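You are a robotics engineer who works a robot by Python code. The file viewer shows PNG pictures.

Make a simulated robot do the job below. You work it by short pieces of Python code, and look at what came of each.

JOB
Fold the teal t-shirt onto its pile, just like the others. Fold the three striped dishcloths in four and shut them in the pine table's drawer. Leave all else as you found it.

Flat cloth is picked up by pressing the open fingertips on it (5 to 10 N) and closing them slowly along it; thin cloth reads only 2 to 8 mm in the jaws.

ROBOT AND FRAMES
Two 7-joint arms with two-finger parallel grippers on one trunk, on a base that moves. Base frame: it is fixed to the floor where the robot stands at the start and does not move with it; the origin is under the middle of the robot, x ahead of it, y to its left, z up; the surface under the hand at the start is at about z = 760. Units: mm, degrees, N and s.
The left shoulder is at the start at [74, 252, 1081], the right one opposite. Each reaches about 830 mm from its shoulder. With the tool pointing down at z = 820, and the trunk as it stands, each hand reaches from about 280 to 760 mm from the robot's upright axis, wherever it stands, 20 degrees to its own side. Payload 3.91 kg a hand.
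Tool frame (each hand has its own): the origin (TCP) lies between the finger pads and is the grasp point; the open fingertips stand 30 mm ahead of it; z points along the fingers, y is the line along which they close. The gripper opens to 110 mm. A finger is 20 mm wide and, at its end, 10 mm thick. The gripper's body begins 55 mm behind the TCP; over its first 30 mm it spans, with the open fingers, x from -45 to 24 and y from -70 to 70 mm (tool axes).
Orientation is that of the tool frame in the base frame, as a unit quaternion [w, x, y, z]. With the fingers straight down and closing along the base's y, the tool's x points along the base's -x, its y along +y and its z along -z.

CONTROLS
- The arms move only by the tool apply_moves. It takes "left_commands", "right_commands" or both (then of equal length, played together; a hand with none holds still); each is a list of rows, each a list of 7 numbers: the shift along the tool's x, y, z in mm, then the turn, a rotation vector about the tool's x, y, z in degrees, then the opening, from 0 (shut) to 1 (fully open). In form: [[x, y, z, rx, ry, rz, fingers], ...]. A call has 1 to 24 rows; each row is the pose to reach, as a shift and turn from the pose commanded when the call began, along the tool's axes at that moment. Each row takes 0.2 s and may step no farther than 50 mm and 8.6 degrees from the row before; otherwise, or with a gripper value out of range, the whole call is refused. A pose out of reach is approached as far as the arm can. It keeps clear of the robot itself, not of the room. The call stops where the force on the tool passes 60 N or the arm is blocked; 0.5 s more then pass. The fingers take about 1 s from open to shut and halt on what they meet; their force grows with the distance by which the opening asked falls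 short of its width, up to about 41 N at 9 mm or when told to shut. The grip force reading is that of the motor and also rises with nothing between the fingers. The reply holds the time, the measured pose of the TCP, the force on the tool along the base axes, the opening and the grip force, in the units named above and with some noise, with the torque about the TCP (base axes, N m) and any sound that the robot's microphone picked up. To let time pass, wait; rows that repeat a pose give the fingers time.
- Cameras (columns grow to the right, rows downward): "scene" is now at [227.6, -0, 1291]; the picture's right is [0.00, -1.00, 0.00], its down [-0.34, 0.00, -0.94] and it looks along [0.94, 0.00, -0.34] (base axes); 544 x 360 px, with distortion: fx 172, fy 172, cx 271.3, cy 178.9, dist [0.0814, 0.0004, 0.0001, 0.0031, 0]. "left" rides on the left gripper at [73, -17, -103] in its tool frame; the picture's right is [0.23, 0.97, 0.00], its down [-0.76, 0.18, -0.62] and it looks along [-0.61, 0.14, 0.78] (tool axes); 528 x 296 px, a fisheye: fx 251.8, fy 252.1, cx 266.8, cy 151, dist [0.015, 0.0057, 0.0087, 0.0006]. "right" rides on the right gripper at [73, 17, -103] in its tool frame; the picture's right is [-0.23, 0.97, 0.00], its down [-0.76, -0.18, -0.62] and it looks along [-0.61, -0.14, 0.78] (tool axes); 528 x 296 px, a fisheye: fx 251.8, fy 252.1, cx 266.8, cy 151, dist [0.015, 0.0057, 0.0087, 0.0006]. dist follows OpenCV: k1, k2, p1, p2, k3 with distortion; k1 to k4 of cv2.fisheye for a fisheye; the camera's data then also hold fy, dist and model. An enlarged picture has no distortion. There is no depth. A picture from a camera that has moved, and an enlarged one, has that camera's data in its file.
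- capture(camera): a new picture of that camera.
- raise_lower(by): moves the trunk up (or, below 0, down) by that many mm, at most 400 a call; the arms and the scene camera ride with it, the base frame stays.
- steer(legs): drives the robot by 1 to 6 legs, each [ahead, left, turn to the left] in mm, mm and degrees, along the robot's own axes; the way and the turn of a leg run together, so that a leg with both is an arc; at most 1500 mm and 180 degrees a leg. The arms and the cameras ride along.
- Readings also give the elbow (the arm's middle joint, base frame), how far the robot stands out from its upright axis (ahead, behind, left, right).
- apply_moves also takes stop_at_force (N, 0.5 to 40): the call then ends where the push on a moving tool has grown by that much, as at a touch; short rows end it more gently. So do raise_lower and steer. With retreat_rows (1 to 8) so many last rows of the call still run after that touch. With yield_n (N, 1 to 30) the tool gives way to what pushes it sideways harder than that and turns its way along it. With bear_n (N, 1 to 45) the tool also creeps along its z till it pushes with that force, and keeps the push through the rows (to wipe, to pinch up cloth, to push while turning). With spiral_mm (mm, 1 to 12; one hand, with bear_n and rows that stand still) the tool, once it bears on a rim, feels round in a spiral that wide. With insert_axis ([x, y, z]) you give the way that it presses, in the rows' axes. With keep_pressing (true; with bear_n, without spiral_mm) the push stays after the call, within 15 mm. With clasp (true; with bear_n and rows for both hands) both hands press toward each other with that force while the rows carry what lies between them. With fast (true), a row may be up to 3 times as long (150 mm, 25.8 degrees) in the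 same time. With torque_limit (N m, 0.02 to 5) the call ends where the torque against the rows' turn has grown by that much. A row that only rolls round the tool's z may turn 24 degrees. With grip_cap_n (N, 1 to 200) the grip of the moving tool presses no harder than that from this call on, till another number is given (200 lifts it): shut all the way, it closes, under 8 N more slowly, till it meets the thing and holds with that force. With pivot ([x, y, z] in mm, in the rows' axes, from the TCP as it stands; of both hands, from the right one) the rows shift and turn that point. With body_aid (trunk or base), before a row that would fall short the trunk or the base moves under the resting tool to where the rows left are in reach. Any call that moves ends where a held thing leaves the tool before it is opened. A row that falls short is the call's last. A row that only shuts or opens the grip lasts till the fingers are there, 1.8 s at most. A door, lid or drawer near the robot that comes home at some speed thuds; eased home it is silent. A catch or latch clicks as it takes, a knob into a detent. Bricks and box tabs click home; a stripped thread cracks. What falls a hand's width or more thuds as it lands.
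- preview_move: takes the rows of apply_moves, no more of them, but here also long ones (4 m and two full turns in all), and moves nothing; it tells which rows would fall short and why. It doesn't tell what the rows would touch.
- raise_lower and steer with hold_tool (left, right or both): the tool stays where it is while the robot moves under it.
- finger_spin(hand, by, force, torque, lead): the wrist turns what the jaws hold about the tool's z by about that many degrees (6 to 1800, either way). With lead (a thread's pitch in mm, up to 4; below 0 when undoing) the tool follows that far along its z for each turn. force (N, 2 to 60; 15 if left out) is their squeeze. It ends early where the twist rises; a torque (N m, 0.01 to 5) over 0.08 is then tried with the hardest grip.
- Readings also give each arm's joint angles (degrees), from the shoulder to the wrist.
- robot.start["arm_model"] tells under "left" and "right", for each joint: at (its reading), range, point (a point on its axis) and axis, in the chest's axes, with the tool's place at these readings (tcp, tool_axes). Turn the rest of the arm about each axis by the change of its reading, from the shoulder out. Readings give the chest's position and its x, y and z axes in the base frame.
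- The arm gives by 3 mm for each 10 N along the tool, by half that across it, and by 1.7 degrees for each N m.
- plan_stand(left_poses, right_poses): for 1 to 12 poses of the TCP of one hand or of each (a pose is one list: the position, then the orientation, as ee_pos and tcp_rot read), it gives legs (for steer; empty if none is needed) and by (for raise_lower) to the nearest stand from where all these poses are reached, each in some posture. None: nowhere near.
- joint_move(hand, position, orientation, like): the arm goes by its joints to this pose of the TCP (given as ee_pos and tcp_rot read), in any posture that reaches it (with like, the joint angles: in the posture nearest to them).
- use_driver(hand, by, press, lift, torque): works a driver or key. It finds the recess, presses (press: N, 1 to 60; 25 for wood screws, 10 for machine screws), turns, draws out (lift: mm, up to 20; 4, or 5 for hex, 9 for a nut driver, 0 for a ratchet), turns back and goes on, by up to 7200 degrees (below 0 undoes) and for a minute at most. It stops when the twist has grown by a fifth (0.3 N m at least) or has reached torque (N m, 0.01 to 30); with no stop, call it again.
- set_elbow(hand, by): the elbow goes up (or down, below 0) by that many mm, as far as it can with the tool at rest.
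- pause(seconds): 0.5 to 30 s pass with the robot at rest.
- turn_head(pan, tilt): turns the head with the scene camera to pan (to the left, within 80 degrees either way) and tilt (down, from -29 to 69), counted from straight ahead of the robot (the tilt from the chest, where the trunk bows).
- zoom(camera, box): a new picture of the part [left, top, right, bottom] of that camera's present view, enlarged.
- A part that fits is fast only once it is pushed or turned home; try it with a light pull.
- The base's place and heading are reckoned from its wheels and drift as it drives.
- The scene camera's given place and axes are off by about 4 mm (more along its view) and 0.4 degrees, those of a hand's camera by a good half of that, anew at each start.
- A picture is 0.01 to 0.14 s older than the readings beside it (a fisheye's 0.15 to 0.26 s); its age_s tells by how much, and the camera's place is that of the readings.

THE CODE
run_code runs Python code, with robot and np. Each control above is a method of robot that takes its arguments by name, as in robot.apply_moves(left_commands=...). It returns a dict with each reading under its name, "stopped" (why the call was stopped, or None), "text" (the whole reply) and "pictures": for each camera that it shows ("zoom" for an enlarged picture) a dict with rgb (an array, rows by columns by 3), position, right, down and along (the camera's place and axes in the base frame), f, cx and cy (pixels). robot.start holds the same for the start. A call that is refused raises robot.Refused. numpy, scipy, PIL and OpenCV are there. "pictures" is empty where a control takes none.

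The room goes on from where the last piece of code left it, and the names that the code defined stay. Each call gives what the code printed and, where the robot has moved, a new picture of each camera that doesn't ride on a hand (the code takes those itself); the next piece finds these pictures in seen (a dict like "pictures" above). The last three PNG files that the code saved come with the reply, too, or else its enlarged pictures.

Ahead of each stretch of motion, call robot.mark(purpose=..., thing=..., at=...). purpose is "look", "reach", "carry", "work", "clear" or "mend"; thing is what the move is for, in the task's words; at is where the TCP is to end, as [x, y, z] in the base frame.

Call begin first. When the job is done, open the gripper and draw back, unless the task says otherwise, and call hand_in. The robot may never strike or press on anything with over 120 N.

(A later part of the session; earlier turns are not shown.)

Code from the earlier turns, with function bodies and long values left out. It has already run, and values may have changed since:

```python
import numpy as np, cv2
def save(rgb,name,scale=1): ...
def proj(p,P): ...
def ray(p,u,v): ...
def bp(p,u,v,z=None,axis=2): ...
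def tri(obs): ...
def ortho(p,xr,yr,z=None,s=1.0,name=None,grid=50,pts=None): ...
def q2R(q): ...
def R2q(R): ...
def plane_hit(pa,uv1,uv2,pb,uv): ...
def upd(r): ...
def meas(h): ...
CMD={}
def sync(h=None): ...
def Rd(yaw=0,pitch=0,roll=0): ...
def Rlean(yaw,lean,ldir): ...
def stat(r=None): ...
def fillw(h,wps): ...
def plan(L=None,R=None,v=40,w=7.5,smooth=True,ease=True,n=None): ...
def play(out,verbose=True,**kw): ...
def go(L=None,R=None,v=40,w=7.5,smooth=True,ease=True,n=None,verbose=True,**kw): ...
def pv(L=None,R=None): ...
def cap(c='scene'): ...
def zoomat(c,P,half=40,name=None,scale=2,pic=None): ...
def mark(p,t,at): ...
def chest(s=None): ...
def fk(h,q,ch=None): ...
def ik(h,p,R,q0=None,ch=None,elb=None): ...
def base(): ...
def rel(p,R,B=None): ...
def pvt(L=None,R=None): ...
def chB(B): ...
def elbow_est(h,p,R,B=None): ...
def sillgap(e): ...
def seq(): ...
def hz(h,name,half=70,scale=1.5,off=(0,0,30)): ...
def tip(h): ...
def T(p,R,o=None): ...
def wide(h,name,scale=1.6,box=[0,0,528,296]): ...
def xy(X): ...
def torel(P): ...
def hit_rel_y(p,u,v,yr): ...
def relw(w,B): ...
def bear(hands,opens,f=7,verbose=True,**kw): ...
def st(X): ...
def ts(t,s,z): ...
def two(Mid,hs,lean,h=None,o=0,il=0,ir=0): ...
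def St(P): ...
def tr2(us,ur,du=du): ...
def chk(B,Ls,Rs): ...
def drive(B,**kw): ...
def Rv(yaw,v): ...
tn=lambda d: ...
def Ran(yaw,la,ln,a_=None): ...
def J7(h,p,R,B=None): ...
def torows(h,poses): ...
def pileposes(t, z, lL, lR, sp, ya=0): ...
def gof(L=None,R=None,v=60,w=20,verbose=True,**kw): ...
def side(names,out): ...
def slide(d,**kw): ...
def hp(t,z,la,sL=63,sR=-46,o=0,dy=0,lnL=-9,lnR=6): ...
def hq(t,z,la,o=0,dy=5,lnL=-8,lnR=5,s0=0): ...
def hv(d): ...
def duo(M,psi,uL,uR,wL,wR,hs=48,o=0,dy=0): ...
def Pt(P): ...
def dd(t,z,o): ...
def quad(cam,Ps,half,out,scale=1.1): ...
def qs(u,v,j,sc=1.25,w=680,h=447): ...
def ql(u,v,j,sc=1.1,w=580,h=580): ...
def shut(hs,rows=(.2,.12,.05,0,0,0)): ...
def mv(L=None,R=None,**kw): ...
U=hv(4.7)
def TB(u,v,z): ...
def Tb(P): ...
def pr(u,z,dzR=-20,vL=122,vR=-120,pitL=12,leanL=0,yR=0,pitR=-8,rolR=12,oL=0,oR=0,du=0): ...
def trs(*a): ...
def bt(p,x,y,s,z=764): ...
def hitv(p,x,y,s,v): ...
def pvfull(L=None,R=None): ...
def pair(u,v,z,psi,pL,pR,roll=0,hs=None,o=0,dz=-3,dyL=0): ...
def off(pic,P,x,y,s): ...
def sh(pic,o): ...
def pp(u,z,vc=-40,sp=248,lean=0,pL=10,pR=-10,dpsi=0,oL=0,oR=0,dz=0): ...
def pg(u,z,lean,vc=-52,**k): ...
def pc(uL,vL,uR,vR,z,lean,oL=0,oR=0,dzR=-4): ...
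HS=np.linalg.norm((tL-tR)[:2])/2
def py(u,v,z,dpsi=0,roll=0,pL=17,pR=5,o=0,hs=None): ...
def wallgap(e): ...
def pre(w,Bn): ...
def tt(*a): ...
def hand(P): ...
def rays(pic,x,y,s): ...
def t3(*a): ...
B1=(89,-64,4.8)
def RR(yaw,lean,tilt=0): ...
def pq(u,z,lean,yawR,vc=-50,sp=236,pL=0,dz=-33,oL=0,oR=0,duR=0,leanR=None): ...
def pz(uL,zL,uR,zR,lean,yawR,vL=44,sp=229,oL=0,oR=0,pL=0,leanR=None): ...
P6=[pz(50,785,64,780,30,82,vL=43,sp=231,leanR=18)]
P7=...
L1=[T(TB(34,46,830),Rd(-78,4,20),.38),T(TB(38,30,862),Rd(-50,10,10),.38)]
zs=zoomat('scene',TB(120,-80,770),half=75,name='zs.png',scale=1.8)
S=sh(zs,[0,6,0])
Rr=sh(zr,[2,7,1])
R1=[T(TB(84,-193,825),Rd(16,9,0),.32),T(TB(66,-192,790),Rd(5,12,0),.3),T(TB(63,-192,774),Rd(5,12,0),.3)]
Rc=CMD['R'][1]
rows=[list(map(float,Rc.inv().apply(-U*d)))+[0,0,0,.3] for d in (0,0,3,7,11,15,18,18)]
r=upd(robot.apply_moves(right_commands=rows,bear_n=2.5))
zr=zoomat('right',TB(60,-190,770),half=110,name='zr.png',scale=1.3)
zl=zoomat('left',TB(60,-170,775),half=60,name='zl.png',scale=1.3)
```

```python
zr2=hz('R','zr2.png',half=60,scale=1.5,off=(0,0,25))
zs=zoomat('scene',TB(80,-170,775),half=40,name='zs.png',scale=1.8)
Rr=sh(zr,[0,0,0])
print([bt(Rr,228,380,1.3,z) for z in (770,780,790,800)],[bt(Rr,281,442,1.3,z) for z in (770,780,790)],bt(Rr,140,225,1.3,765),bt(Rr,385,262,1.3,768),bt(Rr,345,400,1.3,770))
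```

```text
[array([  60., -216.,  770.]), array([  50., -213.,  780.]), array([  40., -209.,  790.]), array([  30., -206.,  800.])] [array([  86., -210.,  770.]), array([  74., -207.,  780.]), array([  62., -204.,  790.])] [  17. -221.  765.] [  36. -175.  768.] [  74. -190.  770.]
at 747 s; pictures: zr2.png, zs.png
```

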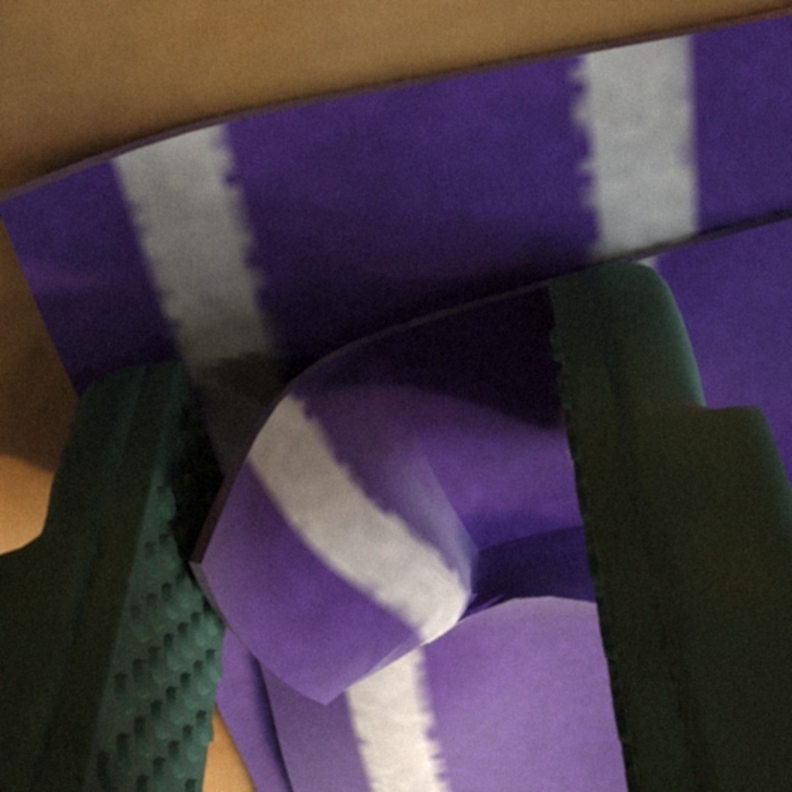

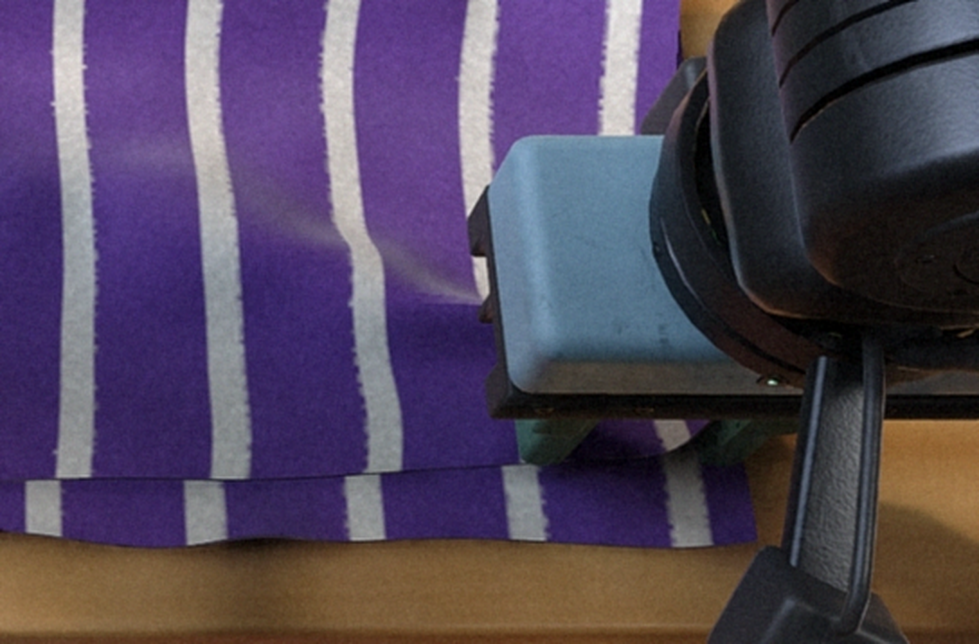

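```python
Rq=Rd(5,12,0)
r=mv(R=[T(TB(47,-204,770.5),Rq,.36),T(TB(49,-226,770.5),Rq,.38)],v=7,w=5,verbose=False)
Rc=CMD['R'][1]
rows=[list(map(float,Rc.inv().apply(-U*d)))+[0,0,0,.38] for d in (0,0,3,7,11,13)]
r=upd(robot.apply_moves(right_commands=rows,bear_n=3));sync('R');stat(r);print(np.round(Tb(tip('R'))))
mark('reach','purple striped dishcloth, middle of the fold',TB(192,-85,800))
t0=Tb(tip('R'))
r=mv(R=[T(TB(t0[0]-1,t0[1],795),Rq,.38),T(TB(80,-205,835),Rd(5,8,0),.4),T(TB(170,-140,850),Rd(5,3,0),.4)],v=22,w=6)
robot.pause(seconds=0.5)
zs=zoomat('scene',TB(100,-100,770),half=65,name='zs.png',scale=1.8)
zr=zoomat('right',TB(100,-130,770),half=130,name='zr.png',scale=1.4)
```

```text
L [520.8  34.1 888.5] z [ 0.24 -0.02 -0.97] y [0.74 0.65 0.17] F [-0.3, 0.1, 0.6] gap 39.9 0.1 elb [438.1, 343.1, 1104.2] J [124, 26, -96, 120, 76, -83, 40]
R [ 541.9 -221.4  794.1] z [ 0.21  0.02 -0.98] y [-0.09  1.    0.  ] F [1.5, -0.2, 5.2] gap 40.8 0.1 elb [449.9, -510.0, 1088.0] J [123, 47, -114, 125, -115, 68, -94]
t 750.3 base [92.7, -61.4, 4.9] out [480.0, 310.0, 430.0, 550.0] trunk [-352.0, 162.0] chest [144.7, -58.4, 1097.7] head [0.0, 51.9]
[  38. -225.  768.]
L [520.9  34.  888.5] z [ 0.24 -0.02 -0.97] y [0.74 0.65 0.17] F [0.0, -0.3, 0.6] gap 39.9 0.1 elb [438.0, 342.1, 1103.9] J [124, 26, -96, 120, 76, -83, 40]
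R [ 670.1 -127.   874.5] z [ 0.05  0.   -1.  ] y [-0.09  1.   -0.  ] F [0.1, -0.6, 0.3] gap 43.8 0.1 elb [507.0, -389.8, 1116.8] J [127, 24, -103, 85, -86, 78, -119]
t 753.5 base [92.7, -61.4, 4.9] out [620.0, 310.0, 430.0, 440.0] trunk [-352.0, 162.0] chest [144.7, -58.5, 1098.5] head [0.0, 51.9]
at 754 s; pictures: scene, zs.png, zr.png
```

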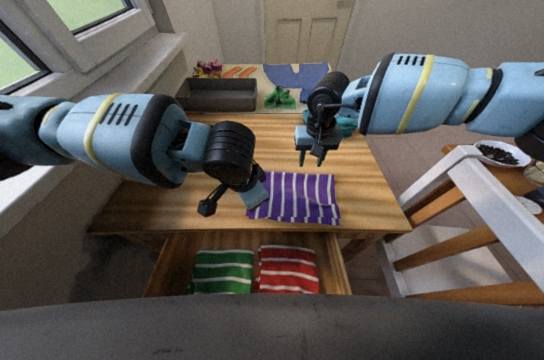

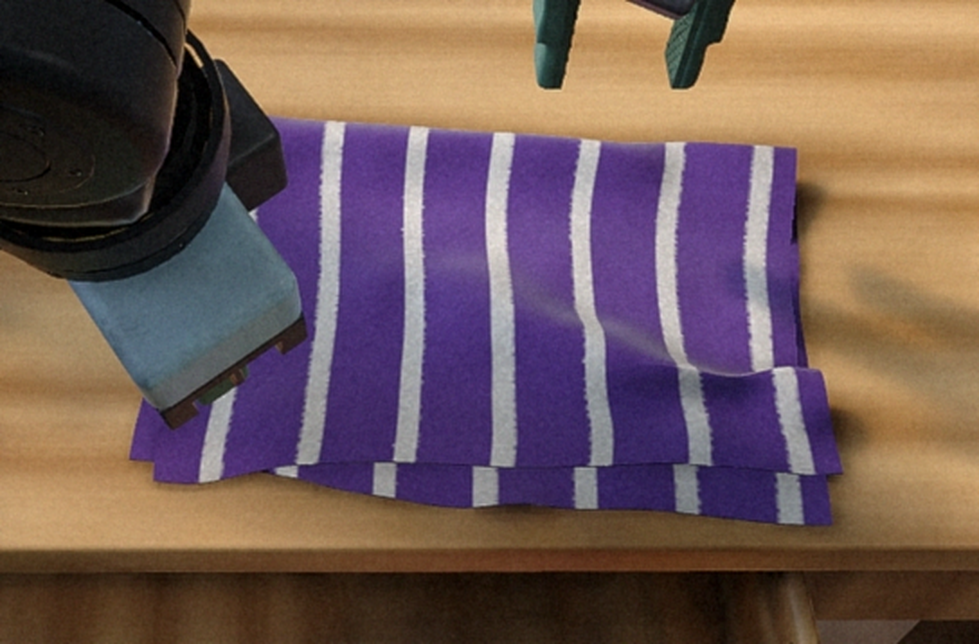

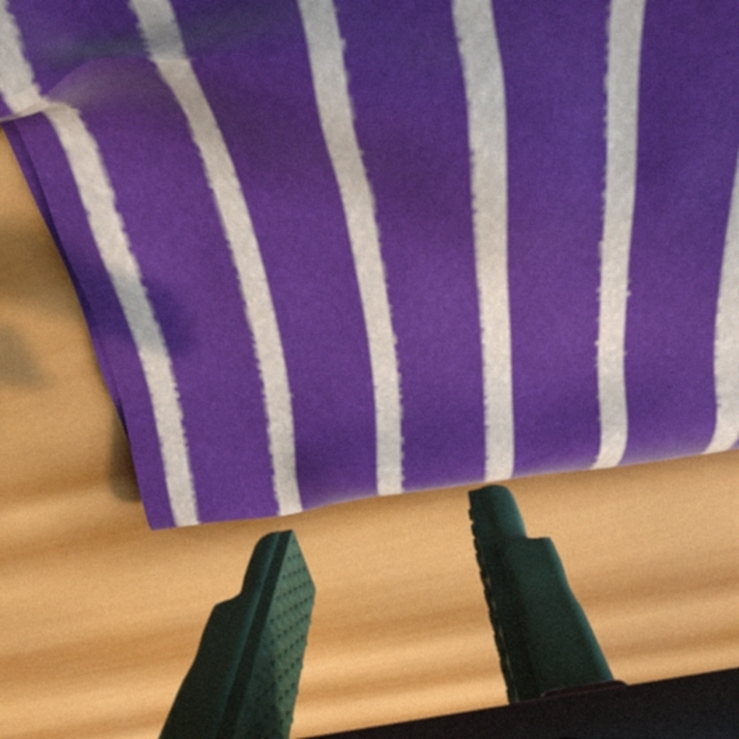

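```python
S=sh(zs,[0,6,0])
print('top edge',[bt(S,x,y,1.8,769) for x,y in ((155,480),(309,463),(405,462),(502,466),(601,466),(700,465),(843,472))])
print('hem',[bt(S,x,y,1.8,765) for x,y in ((130,459),(285,477),(384,497),(440,504),(485,506),(530,503),(586,508),(686,513),(832,525))])
print('fold',[bt(S,x,y,1.8,773) for x,y in ((335,121),(420,127),(504,133),(591,141),(676,143),(797,149))])
print('R cam fold',[bt(zr,x,y,1.4,773) for x,y in ((150,530),(390,494),(499,481),(609,467),(722,449))])
zl=zoomat('left',TB(40,-60,768),half=90,name='zl.png',scale=1.4)
```

```text
top edge [array([ 27.,  46., 769.]), array([ 35., -15., 769.]), array([ 35., -53., 769.]), array([ 34., -92., 769.]), array([  34., -132.,  769.]), array([  35., -171.,  769.]), array([  32., -228.,  769.])]
hem [array([ 38.,  58., 765.]), array([ 30.,  -5., 765.]), array([ 22., -45., 765.]), array([ 19., -67., 765.]), array([ 19., -84., 765.]), array([  20., -102.,  765.]), array([  18., -124.,  765.]), array([  16., -164.,  765.]), array([  12., -220.,  765.])]
fold [array([212., -25., 773.]), array([208., -66., 773.]), array([ 205., -106.,  773.]), array([ 200., -147.,  773.]), array([ 199., -187.,  773.]), array([ 196., -244.,  773.])]
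R cam fold [array([ 188., -245.,  773.]), array([ 194., -147.,  773.]), array([ 198., -106.,  773.]), array([202., -65., 773.]), array([204., -25., 773.])]
at 754 s; pictures: zl.png
```

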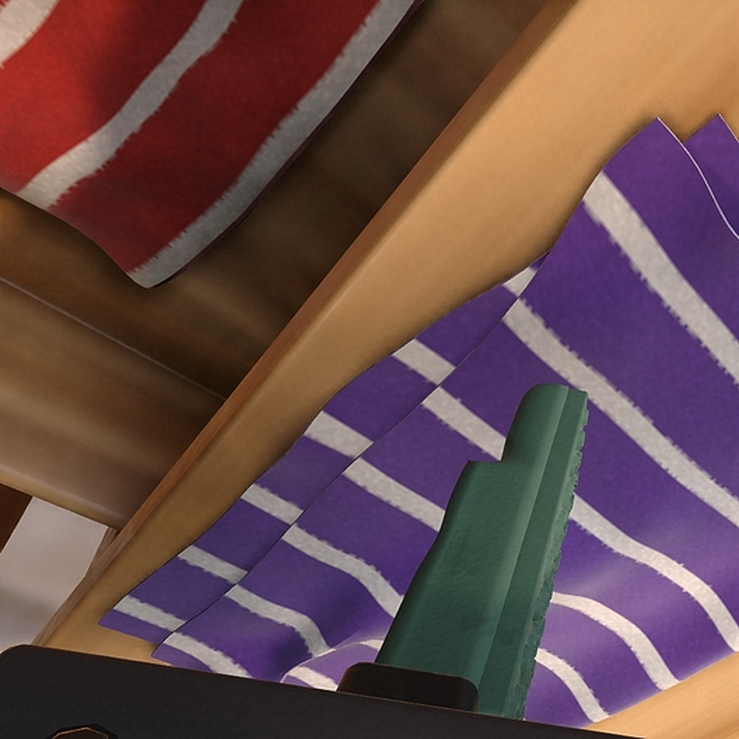

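```python
print('L hem',[bt(zl,x,y,1.4,765) for x,y in ((720,115),(400,347),(313,420),(250,490),(186,549),(98,623))])
print('L top',[bt(zl,x,y,1.4,769) for x,y in ((658,118),(430,393),(350,465),(290,530),(152,655))])
# midline: hem v ~ -83 (lower) / -91 (top); fold v ~ -101
psi0=4.7+np.degrees(np.arctan2(-101+86,198-20));print(psi0)
for vL,vR in ((-85,-101),):
    Lp=T(TB(27,vL,772),Rd(psi0+1,18,0),.38);Rp=T(TB(183,vR,772),Rd(psi0,2,0),.4)
    print(pvt(L=[Lp],R=[Rp]));chk(B1,[Lp],[Rp])
print(HS)
```

```text
L hem [array([ 33.,  60., 765.]), array([ 17., -48., 765.]), array([ 14., -89., 765.]), array([  15., -128.,  765.]), array([  13., -169.,  765.]), array([   8., -230.,  765.])]
L top [array([ 22.,  49., 769.]), array([ 31., -53., 769.]), array([ 30., -94., 769.]), array([  32., -133.,  769.]), array([  29., -233.,  769.])]
-0.11691529649262922
every row is in reach
(89, -64, 4.8) L d437 w(366,-50) sg220 | R d552 w(581,-71)
74.47415274685483
at 754 s; pictures: scene
```

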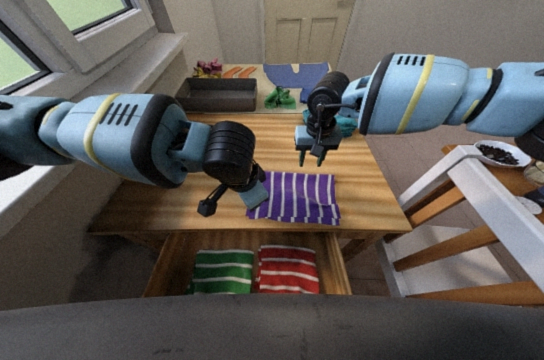

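```python
mark('reach','purple striped dishcloth, middle of hem and fold',TB(27,-86,772))
L1=[T(TB(30,-35,835),Rd(-20,15,3),.38),T(TB(26.5,-86,790),Rd(1,18,0),.38)]
R1=[T(TB(182,-112,825),Rd(2,2,0),.4),T(TB(182,-101,795),Rd(0,2,0),.4)]
r=mv(L=L1,R=R1,v=22,w=6)
robot.pause(seconds=0.5)
zl=hz('L','zl.png',half=85,scale=1.5,off=(0,0,45))
zr=hz('R','zr.png',half=85,scale=1.5,off=(0,0,45))
```

```text
L [516.5 -83.3 816. ] z [ 0.31  0.   -0.95] y [-0.02  1.   -0.  ] F [-0.3, 0.1, 0.5] gap 39.9 0.1 elb [468.0, 223.0, 1032.0] J [111, 5, -97, 106, 61, -87, 99]
R [679.9 -86.2 819.6] z [ 0.03 -0.01 -1.  ] y [-0.    1.   -0.01] F [0.1, -0.5, 0.5] gap 43.8 0.0 elb [516.9, -339.9, 1085.0] J [121, 15, -105, 75, -86, 74, -115]
t 756.5 base [92.7, -61.4, 4.9] out [630.0, 310.0, 320.0, 390.0] trunk [-352.0, 162.0] chest [144.7, -58.5, 1097.4] head [0.0, 51.9]
at 757 s; pictures: scene, zl.png, zr.png
```

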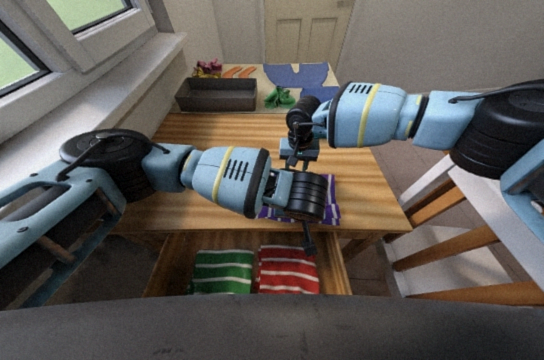

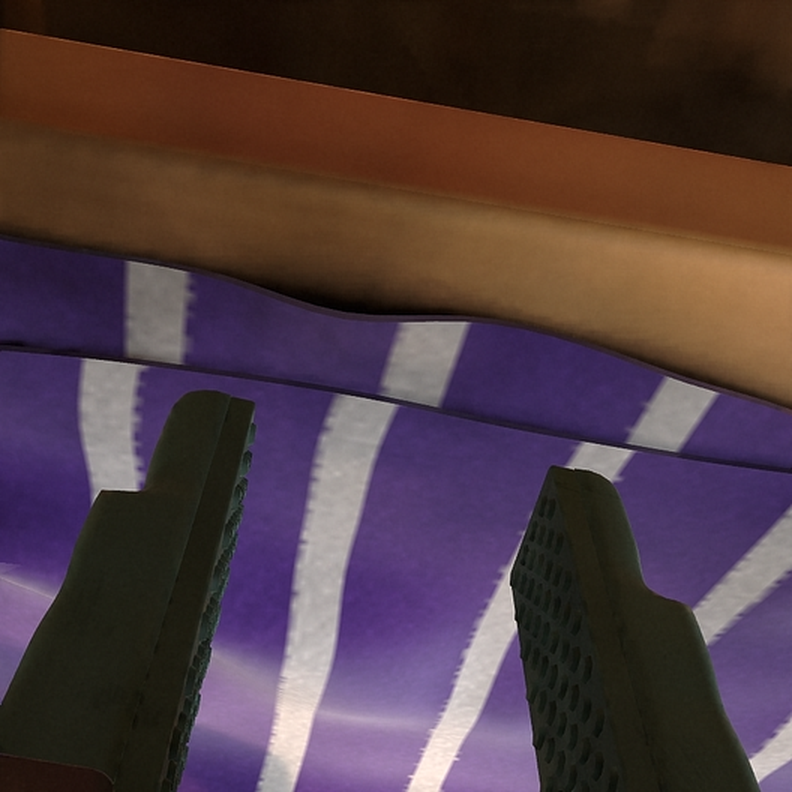

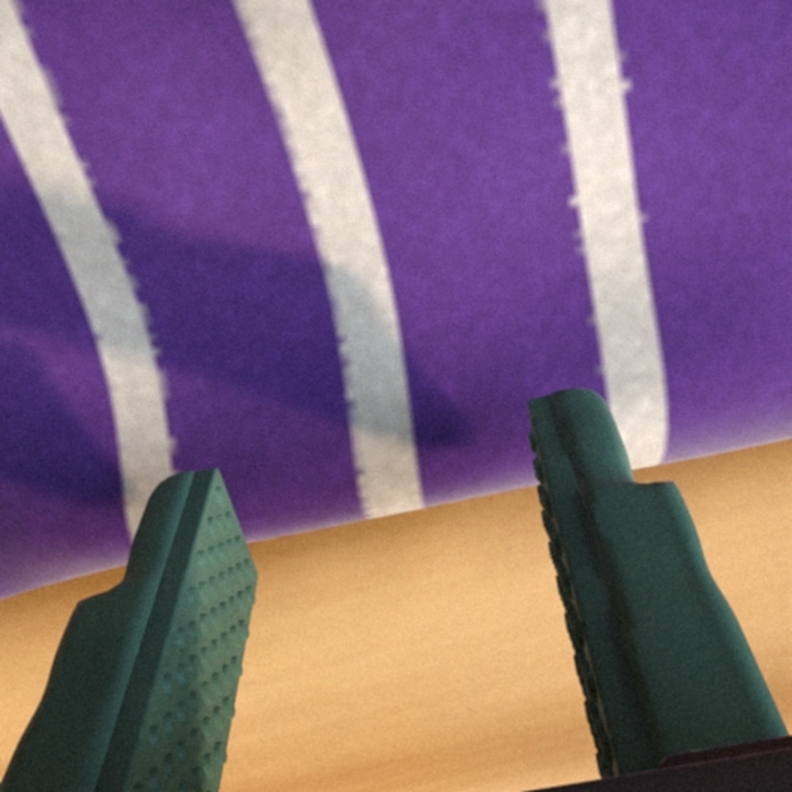

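```python
print('L hem',[bt(zl,x,y,1.5,z) for x,y,z in ((158,263,764),(230,282,764),(345,315,768),(435,320,766),(570,340,764),(690,383,764))])
print('L top',[bt(zl,x,y,1.5,768) for x,y in ((110,360),(230,372),(362,397),(600,445))])
print('R fold',[bt(zr,x,y,1.5,772) for x,y in ((255,541),(395,514),(530,484),(645,467))])
print(np.round(Tb(tip('L')),1),np.round(Tb(tip('R')),1))
```

```text
L hem [array([  16., -125.,  764.]), array([  17., -114.,  764.]), array([ 16., -97., 768.]), array([ 16., -83., 766.]), array([ 17., -62., 764.]), array([ 21., -41., 764.])]
L top [array([  33., -132.,  768.]), array([  31., -113.,  768.]), array([ 32., -92., 768.]), array([ 33., -52., 768.])]
R fold [array([ 196., -132.,  772.]), array([ 198., -107.,  772.]), array([200., -83., 772.]), array([202., -64., 772.])]
[ 26.5 -86.  790. ] [ 182. -101.  795.]
at 757 s; pictures: none, as the robot has not moved
```

```python
mark('work','purple striped dishcloth, pinch up the midline',TB(29,-83,770))
r=mv(L=[T(TB(29,-83,774),Rd(1,18,0),.38)],R=[T(TB(183,-102,771),Rd(0,2,0),.4)],v=9,w=5,verbose=False)
r=bear('LR',{'L':[.38]*3+[.32,.26,.2,.14,.08,.02,0,0,0],'R':[.4]*3+[.33,.27,.2,.14,.08,.02,0,0,0]},7)
print(np.round(Tb(tip('L')),1),np.round(Tb(tip('R')),1))
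zl=hz('L','zl.png',half=70,scale=1.5,off=(0,0,30))
zr=hz('R','zr.png',half=85,scale=1.5,off=(0,0,30))
```

```text
L [521.9 -80.3 795.8] z [ 0.31  0.   -0.95] y [-0.01  1.   -0.  ] F [-0.3, 1.6, 8.6] gap 3.9 13.5 elb [465.0, 224.8, 1018.9] J [109, 5, -99, 104, 58, -85, 98]
R [680.4 -87.4 792.3] z [ 0.04  0.   -1.  ] y [-0.  1. -0.] F [0.1, 0.4, 6.6] gap 8.4 24.0 elb [517.0, -337.7, 1068.9] J [118, 15, -106, 73, -88, 72, -116]
t 766.6 base [92.7, -61.4, 4.9] out [630.0, 310.0, 320.0, 390.0] trunk [-352.0, 162.0] chest [143.8, -58.4, 1097.7] head [0.0, 51.9]
[ 32.7 -83.2 770.2] [ 182.6 -102.7  765.3]
at 767 s; pictures: scene, zl.png, zr.png
```

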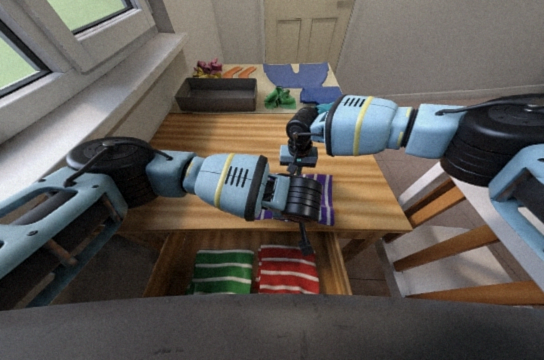

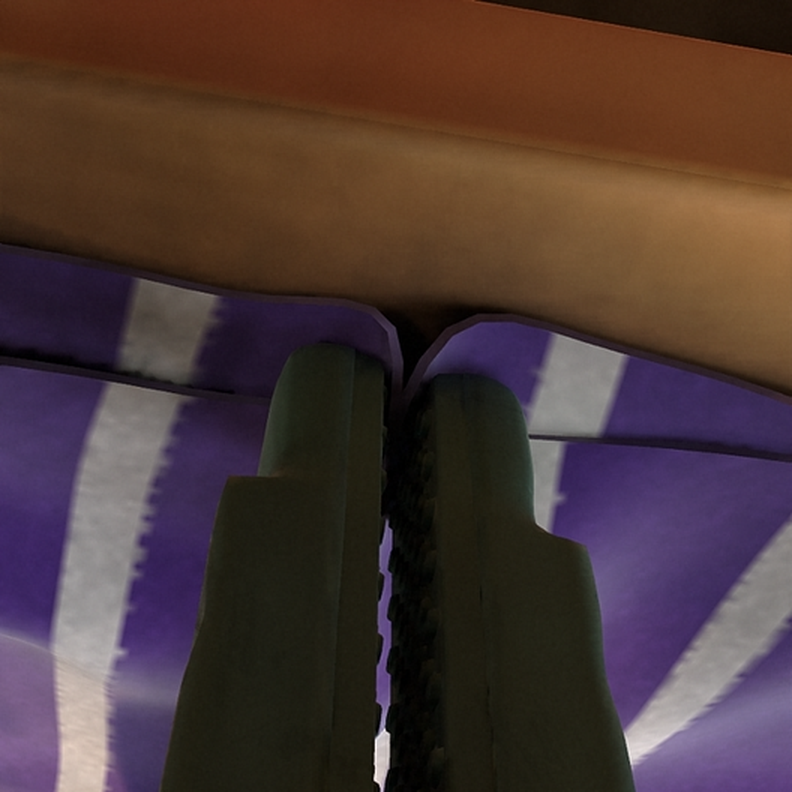

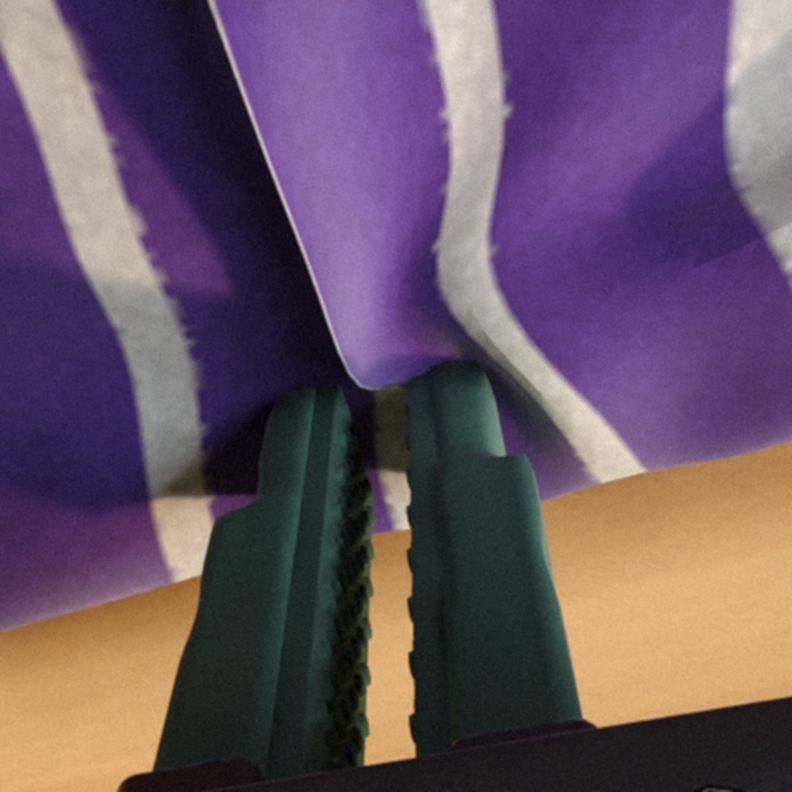

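```python
zr2=hz('R','zr2.png',half=32,scale=1.5,off=(0,0,28))
zs=zoomat('scene',TB(183,-102,775),half=22,name='zs.png',scale=1.8)
zl2=zoomat('left',TB(170,-100,775),half=45,name='zl2.png',scale=1.5)
stat()
```

```text
L [521.9 -80.3 795.8] z [ 0.31  0.   -0.95] y [-0.01  1.   -0.  ] F [-0.3, 1.6, 8.6] gap 3.9 13.5 elb [465.0, 224.8, 1018.9] J [109, 5, -99, 104, 58, -85, 98]
R [680.4 -87.4 792.3] z [ 0.04  0.   -1.  ] y [-0.  1. -0.] F [0.1, 0.4, 6.6] gap 8.4 24.0 elb [517.0, -337.7, 1068.9] J [118, 15, -106, 73, -88, 72, -116]
t 766.6 base [92.7, -61.4, 4.9] out [630.0, 310.0, 320.0, 390.0] trunk [-352.0, 162.0] chest [143.8, -58.4, 1097.7] head [0.0, 51.9]
at 767 s; pictures: zr2.png, zs.png, zl2.png
```

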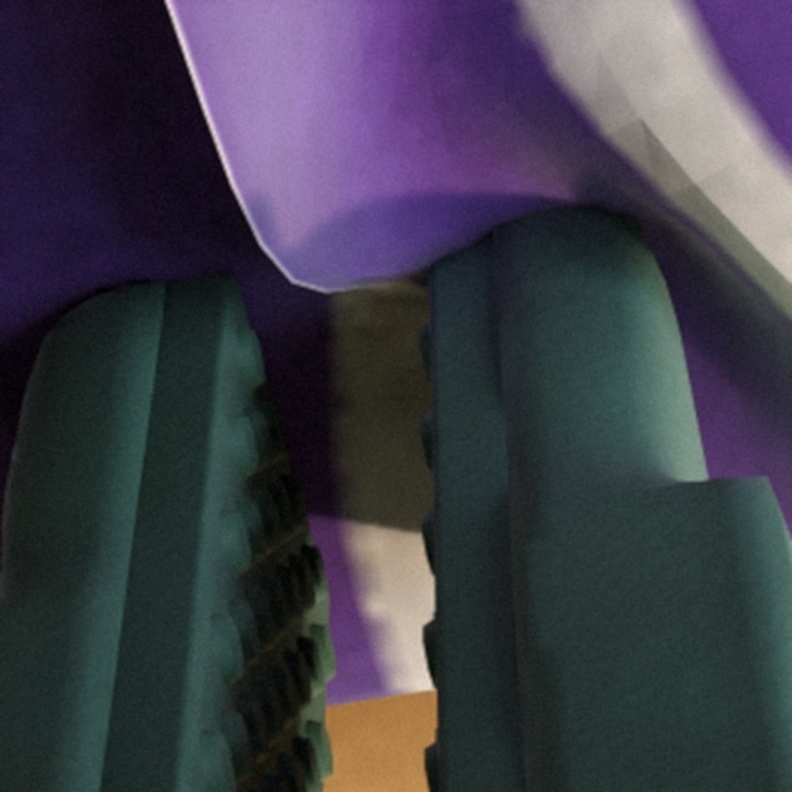

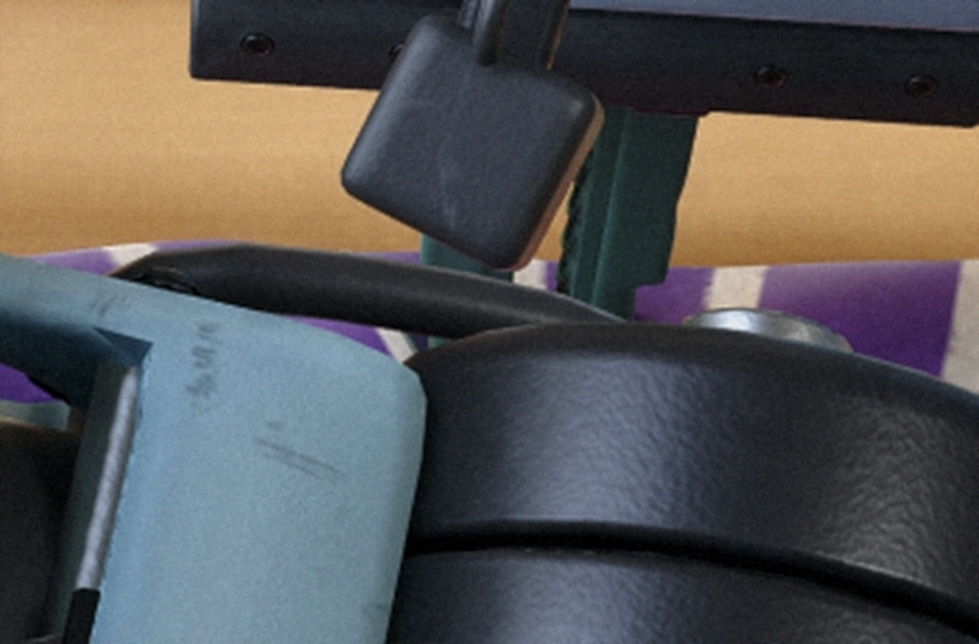

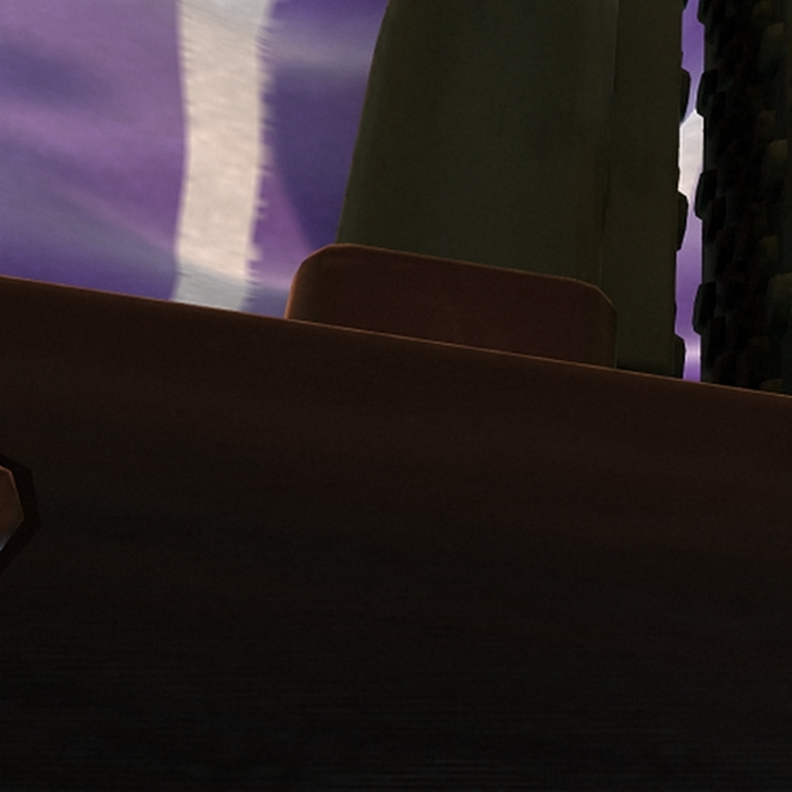

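```python
mark('mend','purple striped dishcloth, pinch the fold again',TB(181,-101,770))
Rq=Rd(0,2,0)
play({'R':[T(TB(182.5,-102.5,767),Rq,.1),T(TB(182.5,-102.5,769),Rq,.2),T(TB(182,-102,774),Rq,.32),T(TB(181,-102,784),Rq,.42),T(TB(181,-102,790),Rq,.44)]})
robot.pause(seconds=0.5)
zr=hz('R','zr.png',half=95,scale=1.5,off=(0,0,40))
zr2=wide('R','zr2.png',1.5)
```

```text
L [522.  -80.3 795.8] z [ 0.31  0.   -0.95] y [-0.01  1.   -0.  ] F [-0.8, 1.5, 9.0] gap 3.9 13.2 elb [465.0, 224.8, 1018.9] J [109, 5, -99, 104, 58, -85, 98]
R [679.  -87.3 814.2] z [ 0.03 -0.   -1.  ] y [ 0.  1. -0.] F [0.1, -0.5, 0.2] gap 49.2 0.2 elb [517.0, -341.9, 1080.9] J [120, 15, -105, 75, -87, 74, -115]
t 768.2 base [92.7, -61.4, 4.9] out [630.0, 310.0, 320.0, 390.0] trunk [-352.0, 162.0] chest [144.2, -58.4, 1097.6] head [0.0, 51.9]
at 769 s; pictures: scene, zr.png, zr2.png
```

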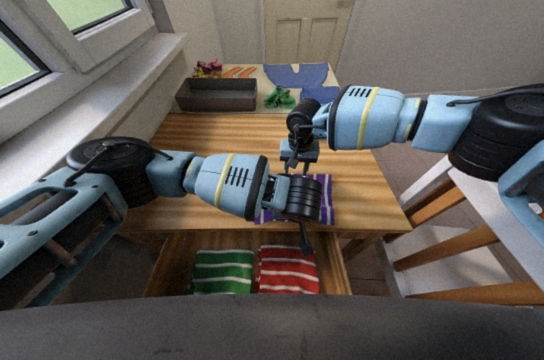

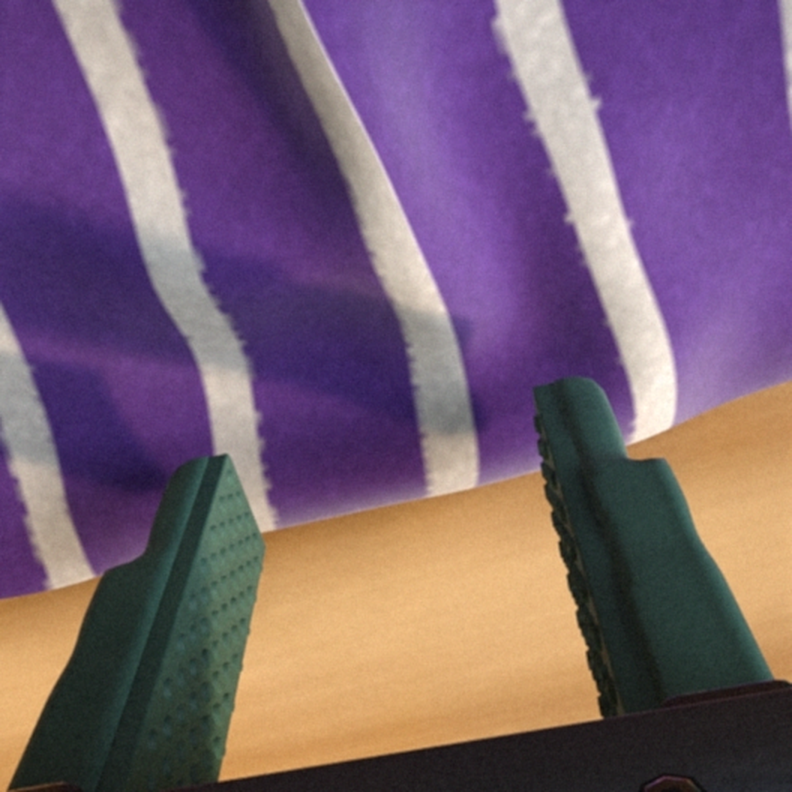

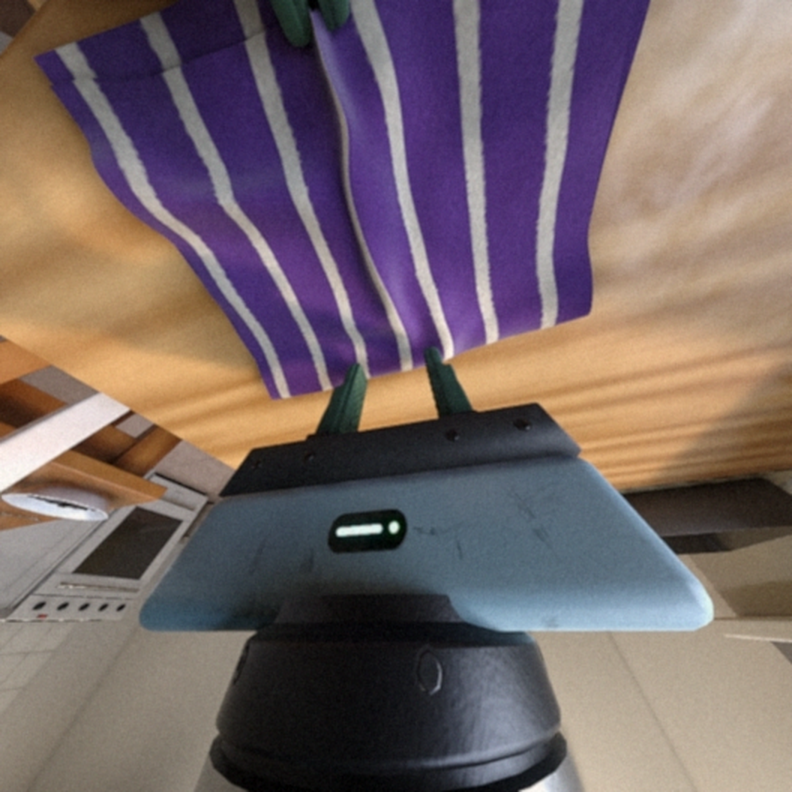

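```python
print('fold',[bt(zr,x,y,1.5,772) for x,y in ((70,585),(252,533),(452,492),(652,435))])
print('stripe4',[bt(zr,x,y,1.5,z) for x,y,z in ((447,430,775),(430,330,775),(390,230,777),(340,120,780),(290,10,782))])
print('stripe3',[bt(zr,x,y,1.5,z) for x,y,z in ((652,400,773),(630,310,770),(590,200,769))],'stripe5',[bt(zr,x,y,1.5,z) for x,y,z in ((236,440,773),(215,340,770),(170,230,769))])
```

```text
fold [array([ 195., -177.,  772.]), array([ 195., -136.,  772.]), array([198., -97., 772.]), array([197., -59., 772.])]
stripe4 [array([183., -94., 775.]), array([164., -91., 775.]), array([147., -92., 777.]), array([130., -94., 780.]), array([117., -96., 782.])]
stripe3 [array([189., -58., 773.]), array([174., -59., 770.]), array([155., -62., 769.])] stripe5 [array([ 174., -131.,  773.]), array([ 157., -127.,  770.]), array([ 139., -126.,  769.])]
at 769 s; pictures: none, as the robot has not moved
```

```python
r=mv(R=[T(TB(174,-89.5,782),Rq,.4),T(TB(174,-89.5,770),Rq,.4)],v=8,w=5,verbose=False)
r=bear('R',[.4]*3+[.34,.28,.22,.16,.1,.04,0,0,0],7)
print(np.round(Tb(tip('L')),1),np.round(Tb(tip('R')),1))
zr=hz('R','zr.png',half=60,scale=1.5,off=(0,0,30))
```

```text
L [521.9 -80.3 795.8] z [ 0.32  0.   -0.95] y [-0.01  1.   -0.  ] F [0.1, 1.4, 8.4] gap 3.9 13.4 elb [465.0, 224.8, 1018.9] J [109, 5, -99, 104, 58, -85, 98]
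R [670.5 -74.7 792.3] z [ 0.03  0.   -1.  ] y [0. 1. 0.] F [-1.9, -0.4, 7.4] gap 8.4 25.5 elb [517.1, -331.0, 1067.9] J [118, 14, -106, 74, -89, 72, -113]
t 774.1 base [92.7, -61.4, 4.9] out [620.0, 310.0, 320.0, 380.0] trunk [-352.0, 162.0] chest [143.6, -58.4, 1097.7] head [0.0, 51.9]
[ 32.7 -83.2 770.2] [173.6 -89.2 765.3]
at 774 s; pictures: scene, zr.png
```

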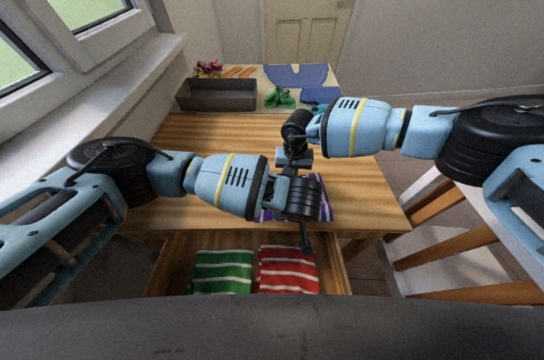

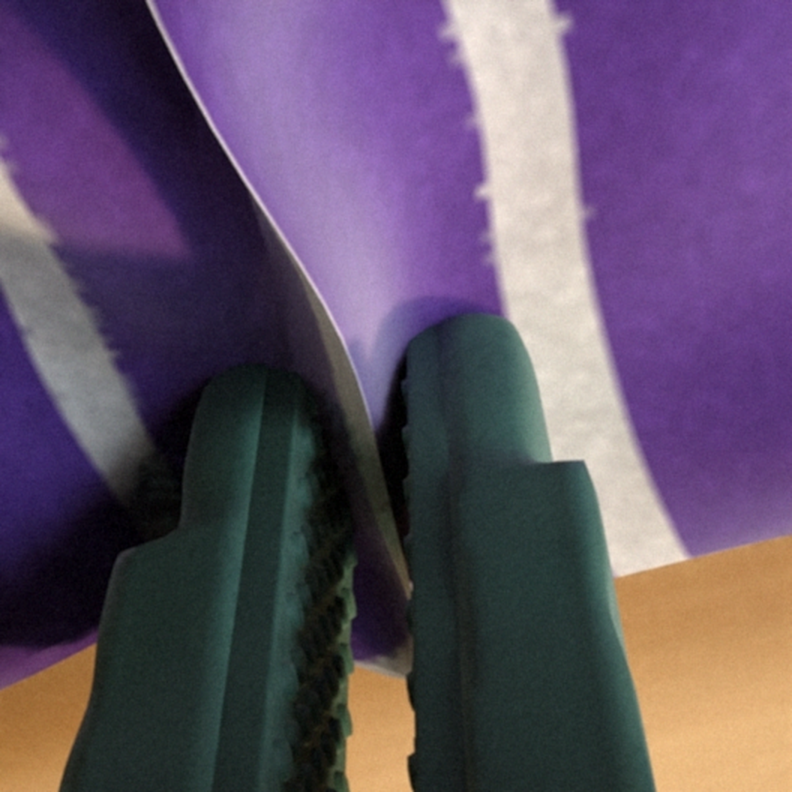

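```python
mark('work','purple striped dishcloth, second fold',TB(103,-86,920))
HS=70.5
a=[T(TB(31.5,-83.2,774),Rd(1,18,0),0),T(TB(31,-83.2,777),Rd(1,18,0),0),T(TB(31,-83.2,779),Rd(1,18,0),0)]
b=[T(TB(173.6,-89.2,767.5),Rq,0),T(TB(173.6,-89.2,769),Rq,0),T(TB(173.6,-89.2,771),Rq,0)]
play({'L':a,'R':b})
P=[pair(102.5,-86,812,2.3,18,2,hs=71.5,dz=-4)]
r=mv(L=[p[0] for p in P],R=[p[1] for p in P],v=10,w=5)
zr=wide('R','zr.png',1.5);zl=hz('L','zl.png',half=120,scale=1.4,off=(0,0,30))
```

```text
L [520.2 -79.8 801.2] z [ 0.31  0.01 -0.95] y [-0.01  1.    0.  ] F [1.0, 0.3, 0.3] gap 3.9 13.0 elb [465.9, 224.9, 1022.1] J [110, 5, -98, 105, 59, -86, 98]
R [670.9 -73.7 798. ] z [ 0.03  0.   -1.  ] y [-0.  1.  0.] F [-2.1, 1.0, 8.2] gap 5.7 14.8 elb [517.0, -331.9, 1071.1] J [119, 14, -105, 75, -88, 73, -113]
t 775.1 base [92.7, -61.4, 4.9] out [630.0, 310.0, 320.0, 380.0] trunk [-352.0, 162.0] chest [144.2, -58.4, 1097.6] head [0.0, 51.9]
L [520.8 -80.5 834.7] z [ 0.31  0.01 -0.95] y [-0.04  1.    0.  ] F [1.2, 0.5, -0.1] gap 3.9 13.2 elb [467.9, 225.0, 1037.0] J [112, 5, -95, 106, 62, -89, 99]
R [671.9 -75.1 831.3] z [ 0.03  0.   -1.  ] y [-0.04  1.    0.  ] F [-1.0, -0.2, -0.2] gap 2.4 40.7 elb [517.0, -337.9, 1088.0] J [122, 15, -104, 76, -87, 76, -115]
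t 777.4 base [92.7, -61.4, 4.9] out [630.0, 310.0, 320.0, 390.0] trunk [-352.0, 162.0] chest [144.9, -58.3, 1097.7] head [0.0, 51.9]
at 777 s; pictures: scene, zr.png, zl.png
```

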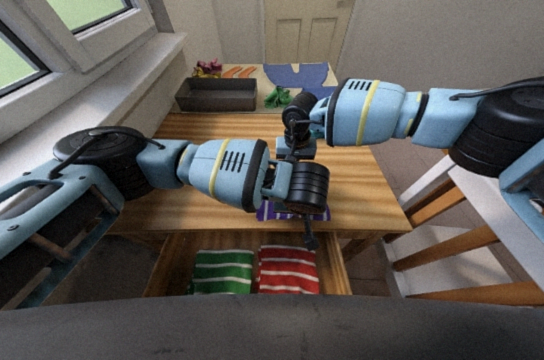

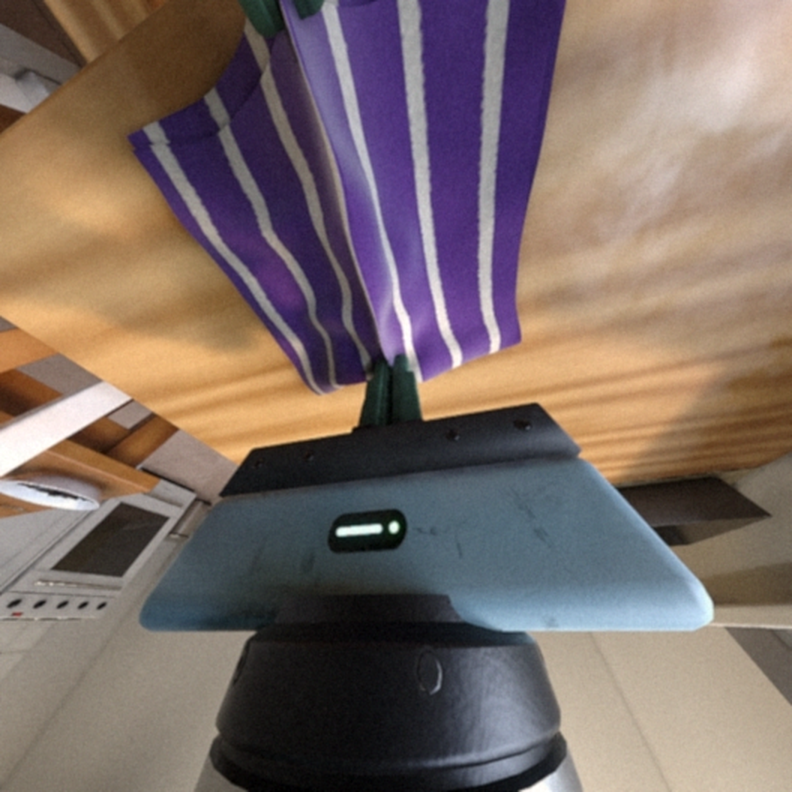

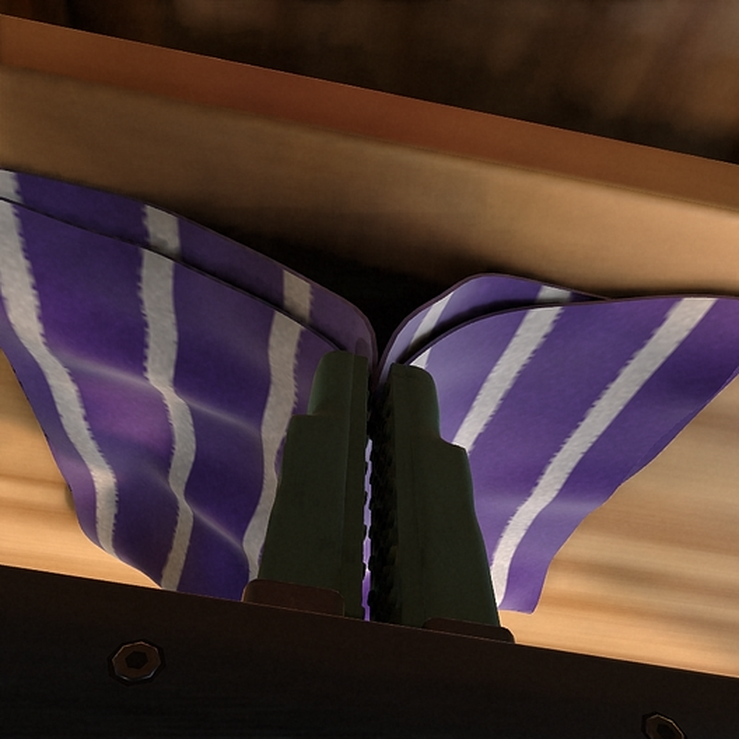

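```python
HS=71
P=[pair(102,-86,865,2.3,18,2,dz=-4),pair(100,-84,912,-5,18,3,dz=-4),pair(85,-76,922,-40,18,4,dz=-3),pair(55,-68,922,-70,18,4,dz=-2),pair(30,-66,920,-85.3,18,4,dz=-2)]
chk(B1,[p[0] for p in P],[p[1] for p in P])
r=mv(L=[p[0] for p in P],R=[p[1] for p in P],v=20,w=5.5)
robot.pause(seconds=0.6)
zs=zoomat('scene',TB(30,-66,860),half=65,name='zs.png',scale=1.8)
zr=hz('R','zr.png',half=130,scale=1.4,off=(0,0,80));zl=hz('L','zl.png',half=130,scale=1.4,off=(0,0,80))
```

```text
(89, -64, 4.8) L d426 w(370,-50) sg236 | L d413 w(370,-31) sg234 | L d383 w(393,51) sg180 | L d391 w(425,95) sg161 | L d398 w(436,102) sg158 | R d537 w(571,-59) | R d530 w(565,-64) | R d492 w(530,-85) | R d439 w(475,-92) | R d402 w(436,-92)
L [519.2  15.1 942.9] z [ 0.02 -0.3  -0.95] y [ 1.    0.09 -0.  ] F [-0.2, -0.3, 0.2] gap 3.6 12.4 elb [426.9, 363.9, 1074.0] J [117, 30, -79, 114, 92, -81, -6]
R [ 532.8 -132.3  941.4] z [ 0.01 -0.07 -1.  ] y [ 1.    0.08 -0.  ] F [0.3, -0.4, 0.1] gap 2.1 40.8 elb [485.0, -419.9, 1181.0] J [140, 29, -104, 114, -76, 83, -8]
t 782.5 base [92.7, -61.4, 4.9] out [490.0, 310.0, 460.0, 460.0] trunk [-352.0, 162.0] chest [144.9, -58.3, 1097.7] head [0.0, 51.9]
at 783 s; pictures: scene, zs.png, zr.png, zl.png
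```

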